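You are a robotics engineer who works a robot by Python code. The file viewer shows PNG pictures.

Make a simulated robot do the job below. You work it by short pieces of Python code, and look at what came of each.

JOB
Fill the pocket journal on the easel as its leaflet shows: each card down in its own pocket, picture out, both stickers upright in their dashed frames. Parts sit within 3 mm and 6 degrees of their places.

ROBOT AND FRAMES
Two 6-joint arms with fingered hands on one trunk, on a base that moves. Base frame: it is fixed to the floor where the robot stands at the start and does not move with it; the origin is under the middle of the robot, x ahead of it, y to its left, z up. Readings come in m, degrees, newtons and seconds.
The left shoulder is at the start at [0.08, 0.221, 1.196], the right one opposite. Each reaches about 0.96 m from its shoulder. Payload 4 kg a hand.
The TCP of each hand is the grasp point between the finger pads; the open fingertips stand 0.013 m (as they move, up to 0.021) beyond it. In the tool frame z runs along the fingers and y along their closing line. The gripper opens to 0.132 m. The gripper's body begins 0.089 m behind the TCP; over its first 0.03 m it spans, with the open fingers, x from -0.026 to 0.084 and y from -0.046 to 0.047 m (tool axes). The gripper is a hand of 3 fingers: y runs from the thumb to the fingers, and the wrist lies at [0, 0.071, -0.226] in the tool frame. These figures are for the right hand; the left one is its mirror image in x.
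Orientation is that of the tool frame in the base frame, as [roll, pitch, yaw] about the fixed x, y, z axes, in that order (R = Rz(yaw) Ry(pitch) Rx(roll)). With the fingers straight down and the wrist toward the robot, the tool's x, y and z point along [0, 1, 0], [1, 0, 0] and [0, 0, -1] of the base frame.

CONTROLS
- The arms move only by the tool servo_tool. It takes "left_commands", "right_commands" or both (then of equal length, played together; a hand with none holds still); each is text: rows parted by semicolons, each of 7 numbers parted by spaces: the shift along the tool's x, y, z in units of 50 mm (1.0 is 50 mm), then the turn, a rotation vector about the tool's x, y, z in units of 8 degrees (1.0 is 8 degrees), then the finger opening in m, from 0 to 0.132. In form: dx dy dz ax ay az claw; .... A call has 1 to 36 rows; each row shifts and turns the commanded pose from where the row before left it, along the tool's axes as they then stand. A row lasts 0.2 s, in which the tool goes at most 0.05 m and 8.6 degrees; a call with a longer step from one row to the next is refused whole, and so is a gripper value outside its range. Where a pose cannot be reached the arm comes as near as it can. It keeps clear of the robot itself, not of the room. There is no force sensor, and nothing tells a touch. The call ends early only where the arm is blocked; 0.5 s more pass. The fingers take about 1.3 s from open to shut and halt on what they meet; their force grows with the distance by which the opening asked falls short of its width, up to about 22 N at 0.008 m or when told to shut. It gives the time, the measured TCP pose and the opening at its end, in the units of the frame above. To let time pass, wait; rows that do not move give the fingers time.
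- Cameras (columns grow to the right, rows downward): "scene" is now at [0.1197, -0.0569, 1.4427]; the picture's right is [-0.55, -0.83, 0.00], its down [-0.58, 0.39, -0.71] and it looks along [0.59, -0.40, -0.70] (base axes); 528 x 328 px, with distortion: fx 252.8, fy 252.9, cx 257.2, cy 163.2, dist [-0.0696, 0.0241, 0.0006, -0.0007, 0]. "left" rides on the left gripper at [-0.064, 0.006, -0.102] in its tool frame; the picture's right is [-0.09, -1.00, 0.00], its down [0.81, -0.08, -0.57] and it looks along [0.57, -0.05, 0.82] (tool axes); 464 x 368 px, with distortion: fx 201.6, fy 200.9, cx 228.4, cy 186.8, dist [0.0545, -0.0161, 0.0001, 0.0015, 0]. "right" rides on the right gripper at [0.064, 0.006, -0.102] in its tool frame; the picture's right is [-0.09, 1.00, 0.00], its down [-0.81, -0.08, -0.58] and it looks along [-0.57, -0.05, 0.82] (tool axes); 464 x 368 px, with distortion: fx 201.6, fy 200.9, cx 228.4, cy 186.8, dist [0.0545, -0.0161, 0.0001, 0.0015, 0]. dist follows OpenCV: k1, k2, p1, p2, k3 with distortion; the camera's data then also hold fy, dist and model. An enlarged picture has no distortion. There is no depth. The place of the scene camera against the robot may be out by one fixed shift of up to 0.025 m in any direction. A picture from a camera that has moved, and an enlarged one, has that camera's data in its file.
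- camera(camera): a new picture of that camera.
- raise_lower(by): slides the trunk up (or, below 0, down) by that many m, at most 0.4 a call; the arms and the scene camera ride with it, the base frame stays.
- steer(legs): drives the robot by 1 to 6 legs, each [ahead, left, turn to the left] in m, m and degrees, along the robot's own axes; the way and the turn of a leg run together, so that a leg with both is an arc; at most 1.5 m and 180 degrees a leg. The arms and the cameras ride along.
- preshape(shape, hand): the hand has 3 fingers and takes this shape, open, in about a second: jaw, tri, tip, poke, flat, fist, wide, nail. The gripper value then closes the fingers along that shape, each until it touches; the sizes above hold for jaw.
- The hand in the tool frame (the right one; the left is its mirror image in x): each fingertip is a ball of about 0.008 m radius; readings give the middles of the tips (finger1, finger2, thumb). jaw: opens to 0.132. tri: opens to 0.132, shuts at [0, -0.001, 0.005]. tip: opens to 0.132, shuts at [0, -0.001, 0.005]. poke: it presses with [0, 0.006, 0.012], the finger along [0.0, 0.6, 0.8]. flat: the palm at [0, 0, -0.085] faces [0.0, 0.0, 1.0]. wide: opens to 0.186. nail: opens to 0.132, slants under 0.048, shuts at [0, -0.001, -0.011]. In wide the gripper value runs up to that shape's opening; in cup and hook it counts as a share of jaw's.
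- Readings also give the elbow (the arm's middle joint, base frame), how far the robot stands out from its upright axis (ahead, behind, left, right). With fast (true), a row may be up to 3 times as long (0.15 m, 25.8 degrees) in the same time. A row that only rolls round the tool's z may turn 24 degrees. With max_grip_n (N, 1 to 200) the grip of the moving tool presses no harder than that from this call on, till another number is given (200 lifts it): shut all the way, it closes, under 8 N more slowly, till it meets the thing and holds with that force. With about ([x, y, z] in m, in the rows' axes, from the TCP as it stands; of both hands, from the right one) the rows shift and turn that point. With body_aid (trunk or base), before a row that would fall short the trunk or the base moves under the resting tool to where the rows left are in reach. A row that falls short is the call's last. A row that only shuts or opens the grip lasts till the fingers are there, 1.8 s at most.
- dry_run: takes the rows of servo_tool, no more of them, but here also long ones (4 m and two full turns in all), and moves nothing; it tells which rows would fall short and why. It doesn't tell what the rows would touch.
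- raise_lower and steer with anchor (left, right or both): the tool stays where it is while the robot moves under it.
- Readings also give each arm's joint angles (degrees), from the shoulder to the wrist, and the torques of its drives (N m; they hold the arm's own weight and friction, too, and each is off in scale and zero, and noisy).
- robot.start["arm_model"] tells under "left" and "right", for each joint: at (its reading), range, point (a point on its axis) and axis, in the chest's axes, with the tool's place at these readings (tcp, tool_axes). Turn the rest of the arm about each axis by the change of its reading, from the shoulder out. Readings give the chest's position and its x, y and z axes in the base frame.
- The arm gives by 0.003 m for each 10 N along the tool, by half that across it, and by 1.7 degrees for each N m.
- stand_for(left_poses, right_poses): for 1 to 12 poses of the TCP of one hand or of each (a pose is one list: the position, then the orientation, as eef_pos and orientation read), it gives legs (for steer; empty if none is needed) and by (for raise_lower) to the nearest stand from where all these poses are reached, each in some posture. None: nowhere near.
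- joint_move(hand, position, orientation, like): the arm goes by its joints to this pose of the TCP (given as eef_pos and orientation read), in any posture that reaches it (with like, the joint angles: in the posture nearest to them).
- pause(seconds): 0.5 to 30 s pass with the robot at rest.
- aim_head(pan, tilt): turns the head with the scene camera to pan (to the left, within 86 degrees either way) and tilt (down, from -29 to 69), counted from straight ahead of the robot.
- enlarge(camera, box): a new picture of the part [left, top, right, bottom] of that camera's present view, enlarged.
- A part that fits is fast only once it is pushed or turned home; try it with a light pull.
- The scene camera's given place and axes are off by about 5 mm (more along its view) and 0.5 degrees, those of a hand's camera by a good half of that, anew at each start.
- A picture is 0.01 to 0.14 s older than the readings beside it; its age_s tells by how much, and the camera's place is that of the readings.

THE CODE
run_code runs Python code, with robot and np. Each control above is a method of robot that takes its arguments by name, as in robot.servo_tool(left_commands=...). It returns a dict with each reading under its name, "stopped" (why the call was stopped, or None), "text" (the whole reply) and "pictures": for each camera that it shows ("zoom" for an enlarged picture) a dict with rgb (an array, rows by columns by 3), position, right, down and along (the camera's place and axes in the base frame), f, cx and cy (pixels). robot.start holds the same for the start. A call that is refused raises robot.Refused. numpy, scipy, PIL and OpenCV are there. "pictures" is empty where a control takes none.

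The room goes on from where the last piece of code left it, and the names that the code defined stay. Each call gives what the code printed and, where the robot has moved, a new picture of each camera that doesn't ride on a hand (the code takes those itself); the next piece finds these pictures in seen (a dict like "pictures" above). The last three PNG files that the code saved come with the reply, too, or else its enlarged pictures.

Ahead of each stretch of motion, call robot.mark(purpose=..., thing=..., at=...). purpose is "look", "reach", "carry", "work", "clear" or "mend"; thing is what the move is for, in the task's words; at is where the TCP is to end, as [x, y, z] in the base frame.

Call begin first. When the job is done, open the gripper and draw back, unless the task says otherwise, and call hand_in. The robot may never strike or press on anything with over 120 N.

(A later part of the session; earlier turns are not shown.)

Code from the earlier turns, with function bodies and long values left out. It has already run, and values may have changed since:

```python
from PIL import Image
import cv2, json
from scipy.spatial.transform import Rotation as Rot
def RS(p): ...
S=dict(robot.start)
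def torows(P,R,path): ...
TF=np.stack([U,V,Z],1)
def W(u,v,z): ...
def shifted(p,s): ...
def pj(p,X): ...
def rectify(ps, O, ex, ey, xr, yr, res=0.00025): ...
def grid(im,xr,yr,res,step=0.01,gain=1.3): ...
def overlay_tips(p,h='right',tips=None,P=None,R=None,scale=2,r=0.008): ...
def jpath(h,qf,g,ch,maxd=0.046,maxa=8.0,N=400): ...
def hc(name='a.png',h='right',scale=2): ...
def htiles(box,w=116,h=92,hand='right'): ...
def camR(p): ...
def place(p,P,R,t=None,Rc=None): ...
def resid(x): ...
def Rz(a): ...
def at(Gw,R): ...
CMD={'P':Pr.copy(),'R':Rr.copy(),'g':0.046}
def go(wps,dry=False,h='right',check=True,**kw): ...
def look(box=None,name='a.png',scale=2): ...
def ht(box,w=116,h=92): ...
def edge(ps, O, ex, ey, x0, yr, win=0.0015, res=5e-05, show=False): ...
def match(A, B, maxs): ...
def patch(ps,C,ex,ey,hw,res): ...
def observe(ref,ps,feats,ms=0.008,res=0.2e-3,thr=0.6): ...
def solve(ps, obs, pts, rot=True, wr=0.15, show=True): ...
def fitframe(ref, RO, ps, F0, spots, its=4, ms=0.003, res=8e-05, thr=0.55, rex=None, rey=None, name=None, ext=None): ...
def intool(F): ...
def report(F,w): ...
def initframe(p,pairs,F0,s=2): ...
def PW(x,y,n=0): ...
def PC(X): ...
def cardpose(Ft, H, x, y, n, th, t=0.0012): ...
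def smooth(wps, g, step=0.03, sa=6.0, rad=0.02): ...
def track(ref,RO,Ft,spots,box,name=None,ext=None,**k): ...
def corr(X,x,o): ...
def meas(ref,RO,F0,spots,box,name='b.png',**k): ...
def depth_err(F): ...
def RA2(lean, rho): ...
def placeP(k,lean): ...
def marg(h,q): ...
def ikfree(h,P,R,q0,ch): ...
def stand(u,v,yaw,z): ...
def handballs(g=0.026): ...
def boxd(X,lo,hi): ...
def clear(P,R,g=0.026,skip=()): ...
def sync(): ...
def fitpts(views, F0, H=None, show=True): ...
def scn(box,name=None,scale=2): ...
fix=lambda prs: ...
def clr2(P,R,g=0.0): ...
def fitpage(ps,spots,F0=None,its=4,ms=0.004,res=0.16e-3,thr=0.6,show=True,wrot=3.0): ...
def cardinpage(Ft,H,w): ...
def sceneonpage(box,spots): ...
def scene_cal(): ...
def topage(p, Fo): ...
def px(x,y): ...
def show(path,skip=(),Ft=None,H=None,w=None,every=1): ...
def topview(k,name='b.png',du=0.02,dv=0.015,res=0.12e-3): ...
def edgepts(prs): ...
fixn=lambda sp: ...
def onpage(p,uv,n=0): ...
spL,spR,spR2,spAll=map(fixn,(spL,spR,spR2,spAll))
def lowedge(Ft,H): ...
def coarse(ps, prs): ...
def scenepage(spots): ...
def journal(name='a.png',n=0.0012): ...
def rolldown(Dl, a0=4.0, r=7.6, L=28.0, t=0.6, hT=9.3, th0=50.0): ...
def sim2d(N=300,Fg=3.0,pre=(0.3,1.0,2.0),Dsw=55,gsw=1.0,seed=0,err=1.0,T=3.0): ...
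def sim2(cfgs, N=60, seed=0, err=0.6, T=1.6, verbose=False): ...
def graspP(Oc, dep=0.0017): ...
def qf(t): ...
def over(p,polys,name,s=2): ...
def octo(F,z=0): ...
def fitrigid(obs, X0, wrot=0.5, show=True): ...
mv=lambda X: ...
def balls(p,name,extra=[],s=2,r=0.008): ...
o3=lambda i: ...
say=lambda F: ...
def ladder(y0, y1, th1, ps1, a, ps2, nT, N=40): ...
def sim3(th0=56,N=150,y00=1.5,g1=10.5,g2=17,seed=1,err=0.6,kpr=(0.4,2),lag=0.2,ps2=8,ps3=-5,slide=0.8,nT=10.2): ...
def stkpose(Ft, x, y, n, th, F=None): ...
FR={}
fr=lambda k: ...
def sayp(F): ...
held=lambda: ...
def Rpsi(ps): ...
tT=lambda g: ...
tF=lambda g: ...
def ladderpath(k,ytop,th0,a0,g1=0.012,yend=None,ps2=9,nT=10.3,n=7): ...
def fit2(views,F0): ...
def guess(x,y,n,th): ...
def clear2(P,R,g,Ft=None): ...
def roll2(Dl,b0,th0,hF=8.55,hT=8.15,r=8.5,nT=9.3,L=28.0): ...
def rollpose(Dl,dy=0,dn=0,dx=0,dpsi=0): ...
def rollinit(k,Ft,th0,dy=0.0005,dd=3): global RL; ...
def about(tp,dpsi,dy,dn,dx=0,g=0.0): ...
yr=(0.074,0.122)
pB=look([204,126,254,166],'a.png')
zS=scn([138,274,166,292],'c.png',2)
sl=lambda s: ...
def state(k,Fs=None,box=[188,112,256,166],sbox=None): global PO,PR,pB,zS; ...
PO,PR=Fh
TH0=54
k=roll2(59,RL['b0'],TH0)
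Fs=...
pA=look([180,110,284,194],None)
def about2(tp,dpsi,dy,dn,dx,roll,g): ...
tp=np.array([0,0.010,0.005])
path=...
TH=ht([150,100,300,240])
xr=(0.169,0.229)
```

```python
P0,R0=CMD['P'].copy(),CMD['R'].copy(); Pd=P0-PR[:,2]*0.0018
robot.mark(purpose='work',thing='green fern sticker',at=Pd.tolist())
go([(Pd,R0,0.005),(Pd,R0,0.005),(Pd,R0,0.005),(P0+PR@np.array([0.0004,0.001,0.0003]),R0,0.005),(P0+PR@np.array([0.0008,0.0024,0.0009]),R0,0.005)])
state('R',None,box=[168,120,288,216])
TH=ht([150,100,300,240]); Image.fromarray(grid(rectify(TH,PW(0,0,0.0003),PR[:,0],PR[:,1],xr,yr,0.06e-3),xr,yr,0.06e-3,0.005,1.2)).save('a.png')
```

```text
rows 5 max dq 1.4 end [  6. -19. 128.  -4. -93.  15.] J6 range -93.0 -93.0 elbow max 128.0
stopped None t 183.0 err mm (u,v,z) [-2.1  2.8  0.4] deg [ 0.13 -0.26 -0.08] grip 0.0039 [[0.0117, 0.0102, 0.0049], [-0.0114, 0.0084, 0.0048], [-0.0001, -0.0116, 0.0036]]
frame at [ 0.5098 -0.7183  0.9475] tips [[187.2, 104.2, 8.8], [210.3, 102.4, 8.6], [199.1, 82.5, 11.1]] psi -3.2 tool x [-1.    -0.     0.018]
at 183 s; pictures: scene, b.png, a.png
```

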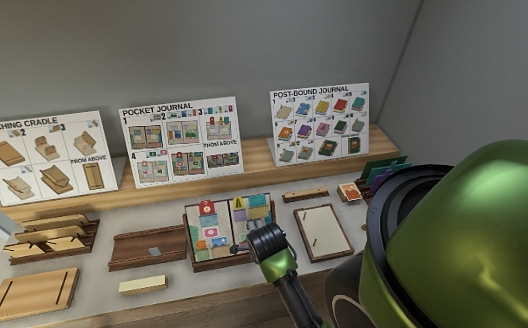

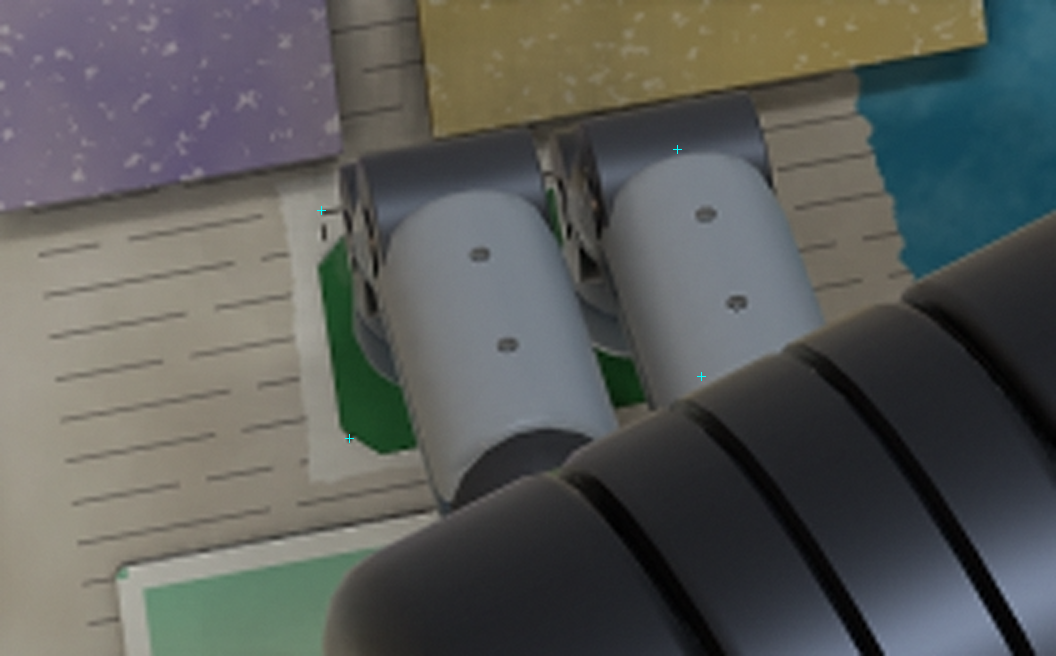

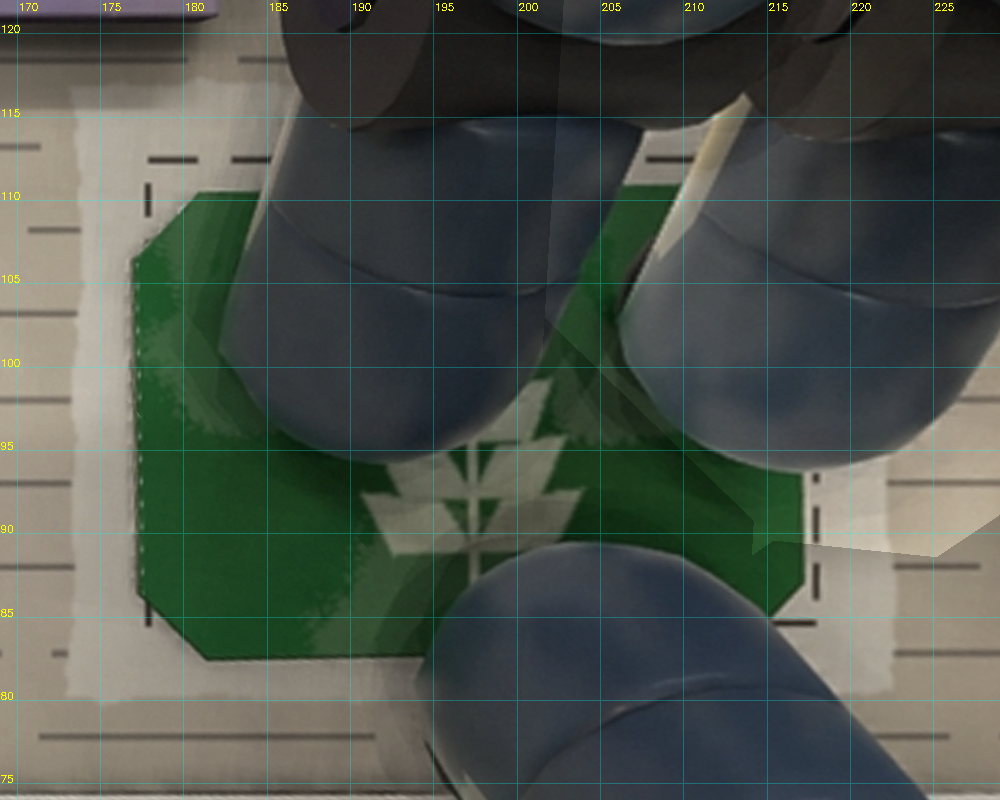

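```python
P0,R0=CMD['P'].copy(),CMD['R'].copy(); Pe=W(0.38,-0.85,1.0); Re=Rz(-8)@TF@RS(-14)
sl=lambda s:R0@Rot.from_rotvec(Rot.from_matrix(R0.T@Re).as_rotvec()*s).as_matrix()
first=[(P0+PR@np.array([0,-0.001,0.004]),R0,0.005),(P0+PR[:,2]*0.016,R0,0.005)]
keep=dict(CMD); CMD['P'],CMD['R']=first[-1][0],first[-1][1]
rest=smooth([(P0+PR[:,2]*0.055,sl(0.3)),(Pe,Re)],0.005,step=0.03,rad=0.03); CMD.update(keep)
rest=[(P,R,float(np.clip((i-0.5)*0.035,0.005,0.132))) for i,(P,R,g) in enumerate(rest)]; path=first+rest
print([(round(g,3),clear2(P,R,g)[0]) for P,R,g in path])
d=robot.dry_run(right_commands=torows(CMD['P'],CMD['R'],path))['text']; print(d)
if d.startswith('every row'):
    robot.mark(purpose='clear',thing='green fern sticker',at=Pe.tolist())
    go(path,max_grip_n=200); T=journal('a.png',n=0.0005)
```

```text
[(0.005, (4.2, 'page')), (0.005, (16.2, 'page')), (0.005, (33.3, 'page')), (0.018, (54.1, 'page')), (0.053, (66.5, 'page')), (0.088, (62.4, 'ledge')), (0.123, (61.7, 'ledge')), (0.132, (70.1, 'ledge')), (0.132, (82.8, 'ledge')), (0.132, (93.7, 'ledge'))]
right hand would fall short: row 7, 8, 9, 10 (row 7: the arm would meet the robot's body; short by 0.008 m and 1.0 degrees; no clear posture reaches the last pose from here; it does with the base 0.071 m ahead and 0.071 to the left; it does with the tool turned by [4.0, 0.0, 15.0] degrees about the base axes; with body_aid the robot looks for a place from which the rows are in reach)
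right fingertips at the last pose, as now bent (base frame): [[0.471, -0.794, 1.009], [0.47, -0.818, 1.008], [0.464, -0.806, 0.988]]
at 183 s; pictures: scene
```

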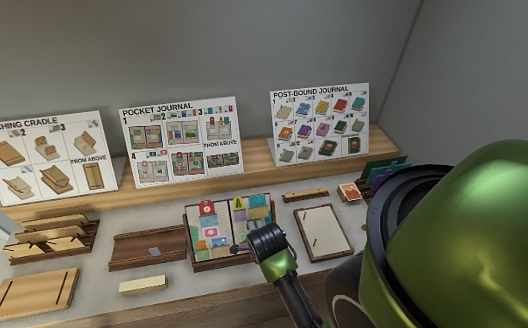

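```python
for Pe,Re in((W(0.43,-0.87,1.04),Rz(6)@TF@RS(-25)),(W(0.45,-0.88,1.06),Rz(10)@TF@RS(-25))):
    sl=lambda s:R0@Rot.from_rotvec(Rot.from_matrix(R0.T@Re).as_rotvec()*s).as_matrix()
    keep=dict(CMD); CMD['P'],CMD['R']=first[-1][0],first[-1][1]
    rest=smooth([(P0+PR[:,2]*0.055,sl(0.3)),(Pe,Re)],0.005,step=0.03,rad=0.03); CMD.update(keep)
    rest=[(P,R,float(np.clip((i-0.5)*0.035,0.005,0.132))) for i,(P,R,g) in enumerate(rest)]; path=first+rest
    print([(round(g,3),clear2(P,R,g)[0]) for P,R,g in path])
    d=robot.dry_run(right_commands=torows(CMD['P'],CMD['R'],path))['text']; print(d)
    if d.startswith('every row'):
        robot.mark(purpose='clear',thing='green fern sticker',at=Pe.tolist())
        go(path,max_grip_n=200); T=journal('a.png',n=0.0005); break
```

```text
[(0.005, (4.2, 'page')), (0.005, (16.2, 'page')), (0.005, (31.7, 'page')), (0.018, (50.4, 'page')), (0.053, (61.7, 'page')), (0.088, (69.1, 'ledge')), (0.123, (66.9, 'ledge')), (0.132, (75.1, 'ledge')), (0.132, (90.7, 'ledge')), (0.132, (105.6, 'ledge')), (0.132, (117.8, 'ledge'))]
right hand would fall short: row 6, 7, 8, 9, 10, 11 (row 6: the arm would meet the robot's body; short by 0.008 m and 0.0 degrees; no clear posture reaches the last pose from here; it does with the base 0.071 m ahead and 0.071 to the left; it does with the tool turned by [6.0, 1.0, 14.0] degrees about the base axes; with body_aid the robot looks for a place from which the rows are in reach)
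right fingertips at the last pose, as now bent (base frame): [[0.521, -0.807, 1.048], [0.526, -0.83, 1.047], [0.514, -0.82, 1.028]]
[(0.005, (4.2, 'page')), (0.005, (16.2, 'page')), (0.005, (30.6, 'page')), (0.018, (48.5, 'page')), (0.053, (59.1, 'page')), (0.088, (65.3, 'page')), (0.123, (67.5, 'ledge')), (0.132, (75.5, 'ledge')), (0.132, (91.4, 'ledge')), (0.132, (108.7, 'ledge')), (0.132, (123.8, 'page')), (0.132, (134.6, 'page'))]
right hand would fall short: row 6, 7, 8, 9, 10, 11, 12 (row 6: the arm would meet the robot's body; short by 0.005 m and 0.0 degrees; another posture of the arm reaches the last pose; with body_aid the robot looks for a place from which the rows are in reach)
right fingertips at the last pose, as now bent (base frame): [[0.541, -0.814, 1.068], [0.547, -0.838, 1.067], [0.534, -0.829, 1.048]]
at 183 s; pictures: scene
```

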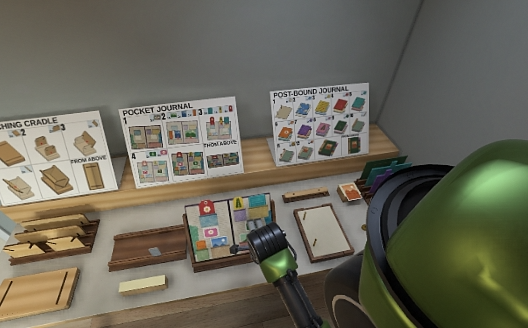

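```python
for Pe,Re in((W(0.405,-0.66,1.01),TF@RS(-22)),(W(0.40,-0.60,1.01),TF@RS(-18)),(W(0.39,-0.46,0.99),TF@RS(-14))):
    sl=lambda s:R0@Rot.from_rotvec(Rot.from_matrix(R0.T@Re).as_rotvec()*s).as_matrix()
    keep=dict(CMD); CMD['P'],CMD['R']=first[-1][0],first[-1][1]
    rest=smooth([(P0+PR[:,2]*0.05,sl(0.3)),(Pe,Re)],0.005,step=0.024,rad=0.03); CMD.update(keep)
    rest=[(P,R,float(np.clip((i+0.3)*0.033,0.01,0.132))) for i,(P,R,g) in enumerate(rest)]; path=first+rest
    print([(round(g,3),clear2(P,R,g)[0]) for P,R,g in path])
    d=robot.dry_run(right_commands=torows(CMD['P'],CMD['R'],path))['text']; print(d)
    if d.startswith('every row'):
        robot.mark(purpose='clear',thing='green fern sticker',at=Pe.tolist())
        go(path,max_grip_n=200); sync(); p=look(None,'b.png',2); z=scn([176,186,288,276],'a.png',2); break
```

```text
[(0.005, (4.2, 'page')), (0.005, (16.2, 'page')), (0.01, (30.9, 'page')), (0.043, (50.7, 'page')), (0.076, (63.7, 'ledge')), (0.109, (65.7, 'ledge')), (0.132, (71.6, 'ledge')), (0.132, (79.8, 'ledge'))]
every row is in reach
right fingertips at the last pose, as now bent (base frame): [[0.476, -0.601, 1.018], [0.478, -0.625, 1.017], [0.468, -0.614, 0.998]]
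rows 8 max dq 7.8 end [-26. -31. 140. -21. -90.  45.] J6 range -94.0 -89.0 elbow max 140.0
stopped None t 185.2 err mm (u,v,z) [1.1 0.8 1. ] deg [ 0.1 -0.  -0.2] grip 0.1289 [[0.0118, 0.0701, 0.0057], [-0.0123, 0.07, 0.0067], [-0.0005, -0.0744, 0.0039]]
at 185 s; pictures: scene, b.png, a.png
```

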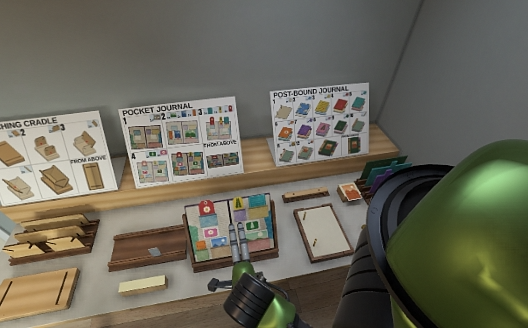

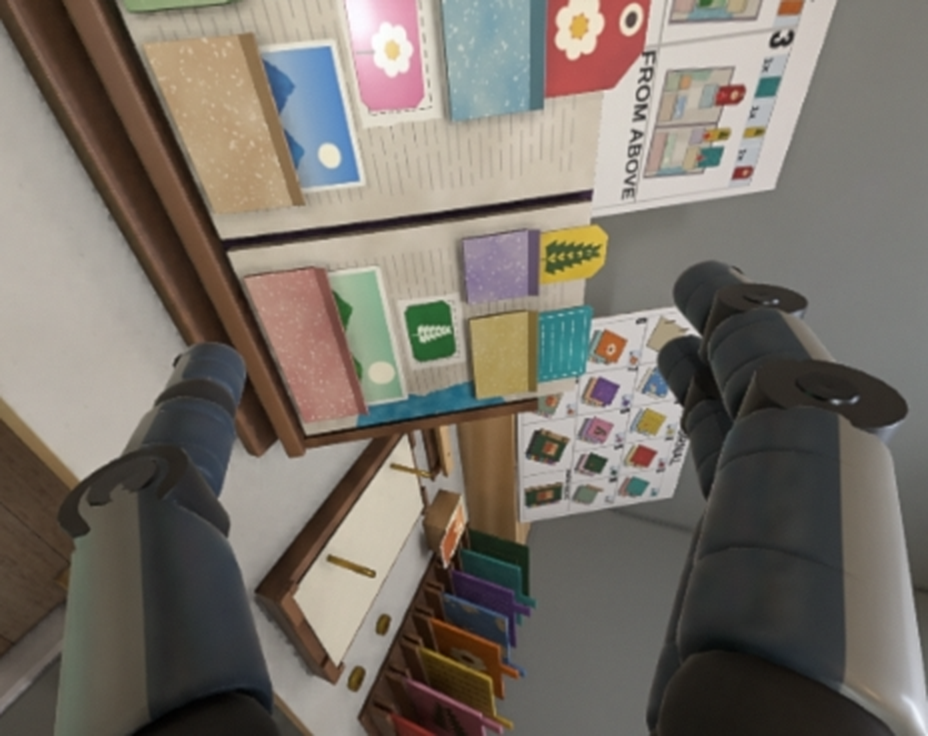

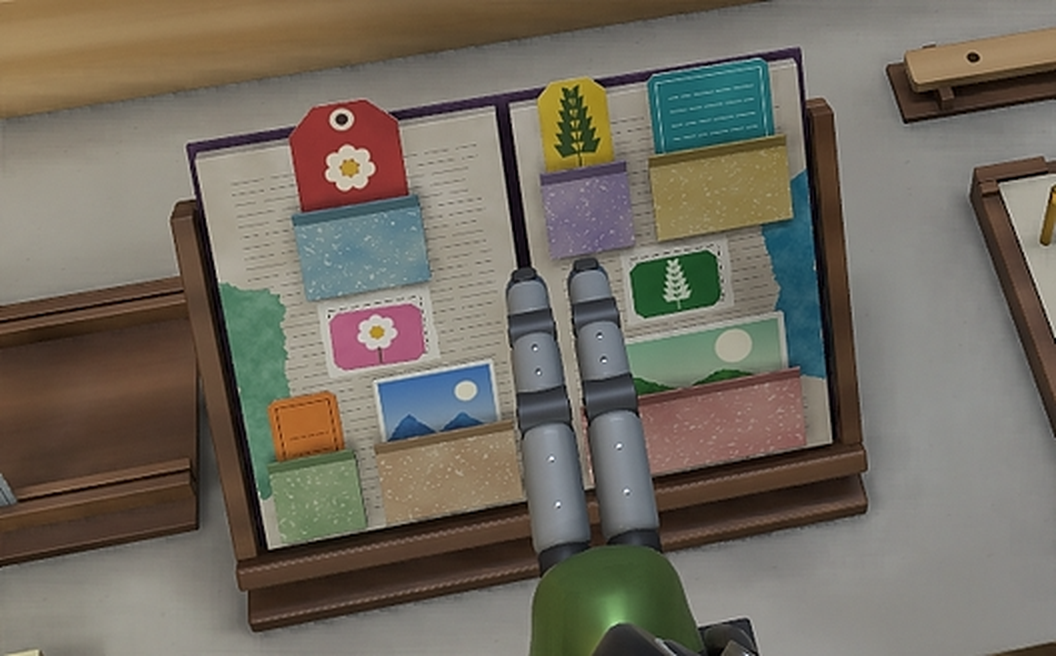

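```python
Fo=scenepage([s for s in spL+spR if s[2]>0 or s[0]<0.03]); T=[topage(scn([x,y,x+60,y+38]),Fo) for x in (178,226) for y in (188,212,236)]
xr=(-0.02,0.28);yr=(-0.01,0.225)
Image.fromarray(grid(rectify(T,PW(0,0,0.0008),PR[:,0],PR[:,1],xr,yr,0.25e-3),xr,yr,0.25e-3,0.01,1.3)).save('a.png')
ims=[]
for k,box in(('L',[198,225,226,243]),('R',[239,217,267,235])):
    z=[topage(scn(box),Fo)]; xc,yc=FR[k]; O_=PW(0,0,0.0002); a=(xc-0.028,xc+0.028); b=(yc-0.022,yc+0.022)
    im=rectify(z,O_,PR[:,0],PR[:,1],a,b,0.1e-3); ims.append(grid(im,a,b,0.1e-3,0.005,1.2))
    f=im.astype(float); m=((f[...,0]-f[...,1]>35) if k=='L' else (f[...,1]-f[...,0]>20)&(f[...,1]<110)).astype(np.uint8)
    c=max(cv2.findContours(m,cv2.RETR_EXTERNAL,cv2.CHAIN_APPROX_NONE)[0],key=cv2.contourArea); (u,v),(w,h),ang=cv2.minAreaRect(c)
    print(k,'offset mm %.2f %.2f'%((a[0]+u*1e-4-xc)*1000,(b[1]-v*1e-4-yc)*1000),'size',round(w/10,1),round(h/10,1),'angle',round(ang,1))
Image.fromarray(np.hstack([i[:440,:560] for i in ims])).save('b.png')
for nm,x0,x1,y in(('orange',0.017,0.035,0.0743),('blue',0.062,0.10,0.0763),('green',0.18,0.238,0.0743),('red',0.053,0.07,0.208),('yellow',0.155,0.167,0.2023),('teal',0.205,0.24,0.1985)):
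    print(nm,'top %.1f (was %.1f)'%(edge(T,PW(0,0,0.0012),PR[:,1],PR[:,0],y,(x0,x1))*1000,y*1000))
scn([60,150,330,318],'c.png',2)
```

```text
L offset mm -1.06 -2.39 size 40.2 28.2 angle 1.8
R offset mm -0.88 -2.16 size 28.1 40.2 angle 89.0
orange top 75.3 (was 74.3)
blue top 76.5 (was 76.3)
green top 74.5 (was 74.3)
red top 208.8 (was 208.0)
yellow top 202.5 (was 202.3)
teal top 199.3 (was 198.5)
at 185 s; pictures: a.png, b.png, c.png
```

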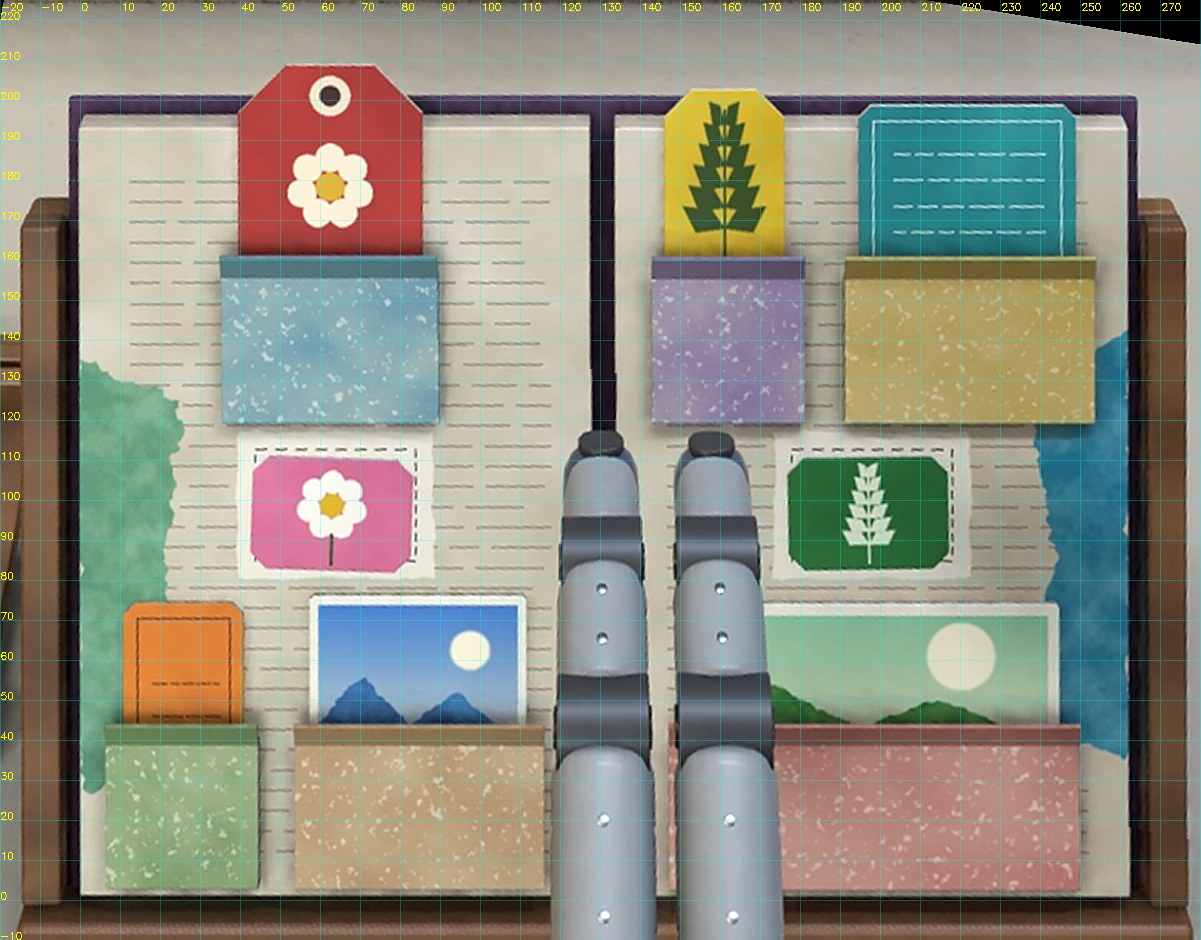

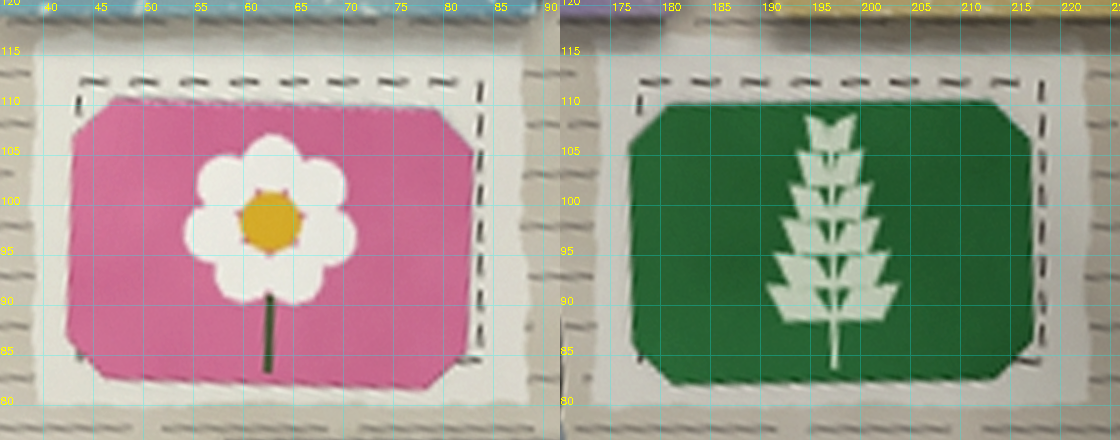

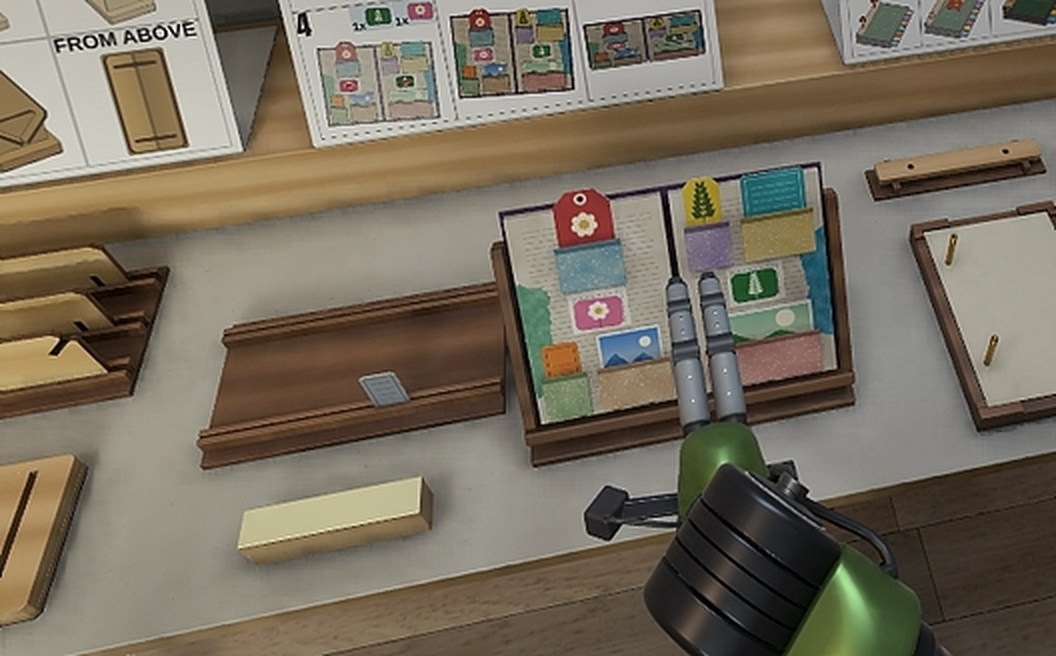

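Request:
hand_in()

```text
Handed in.
```

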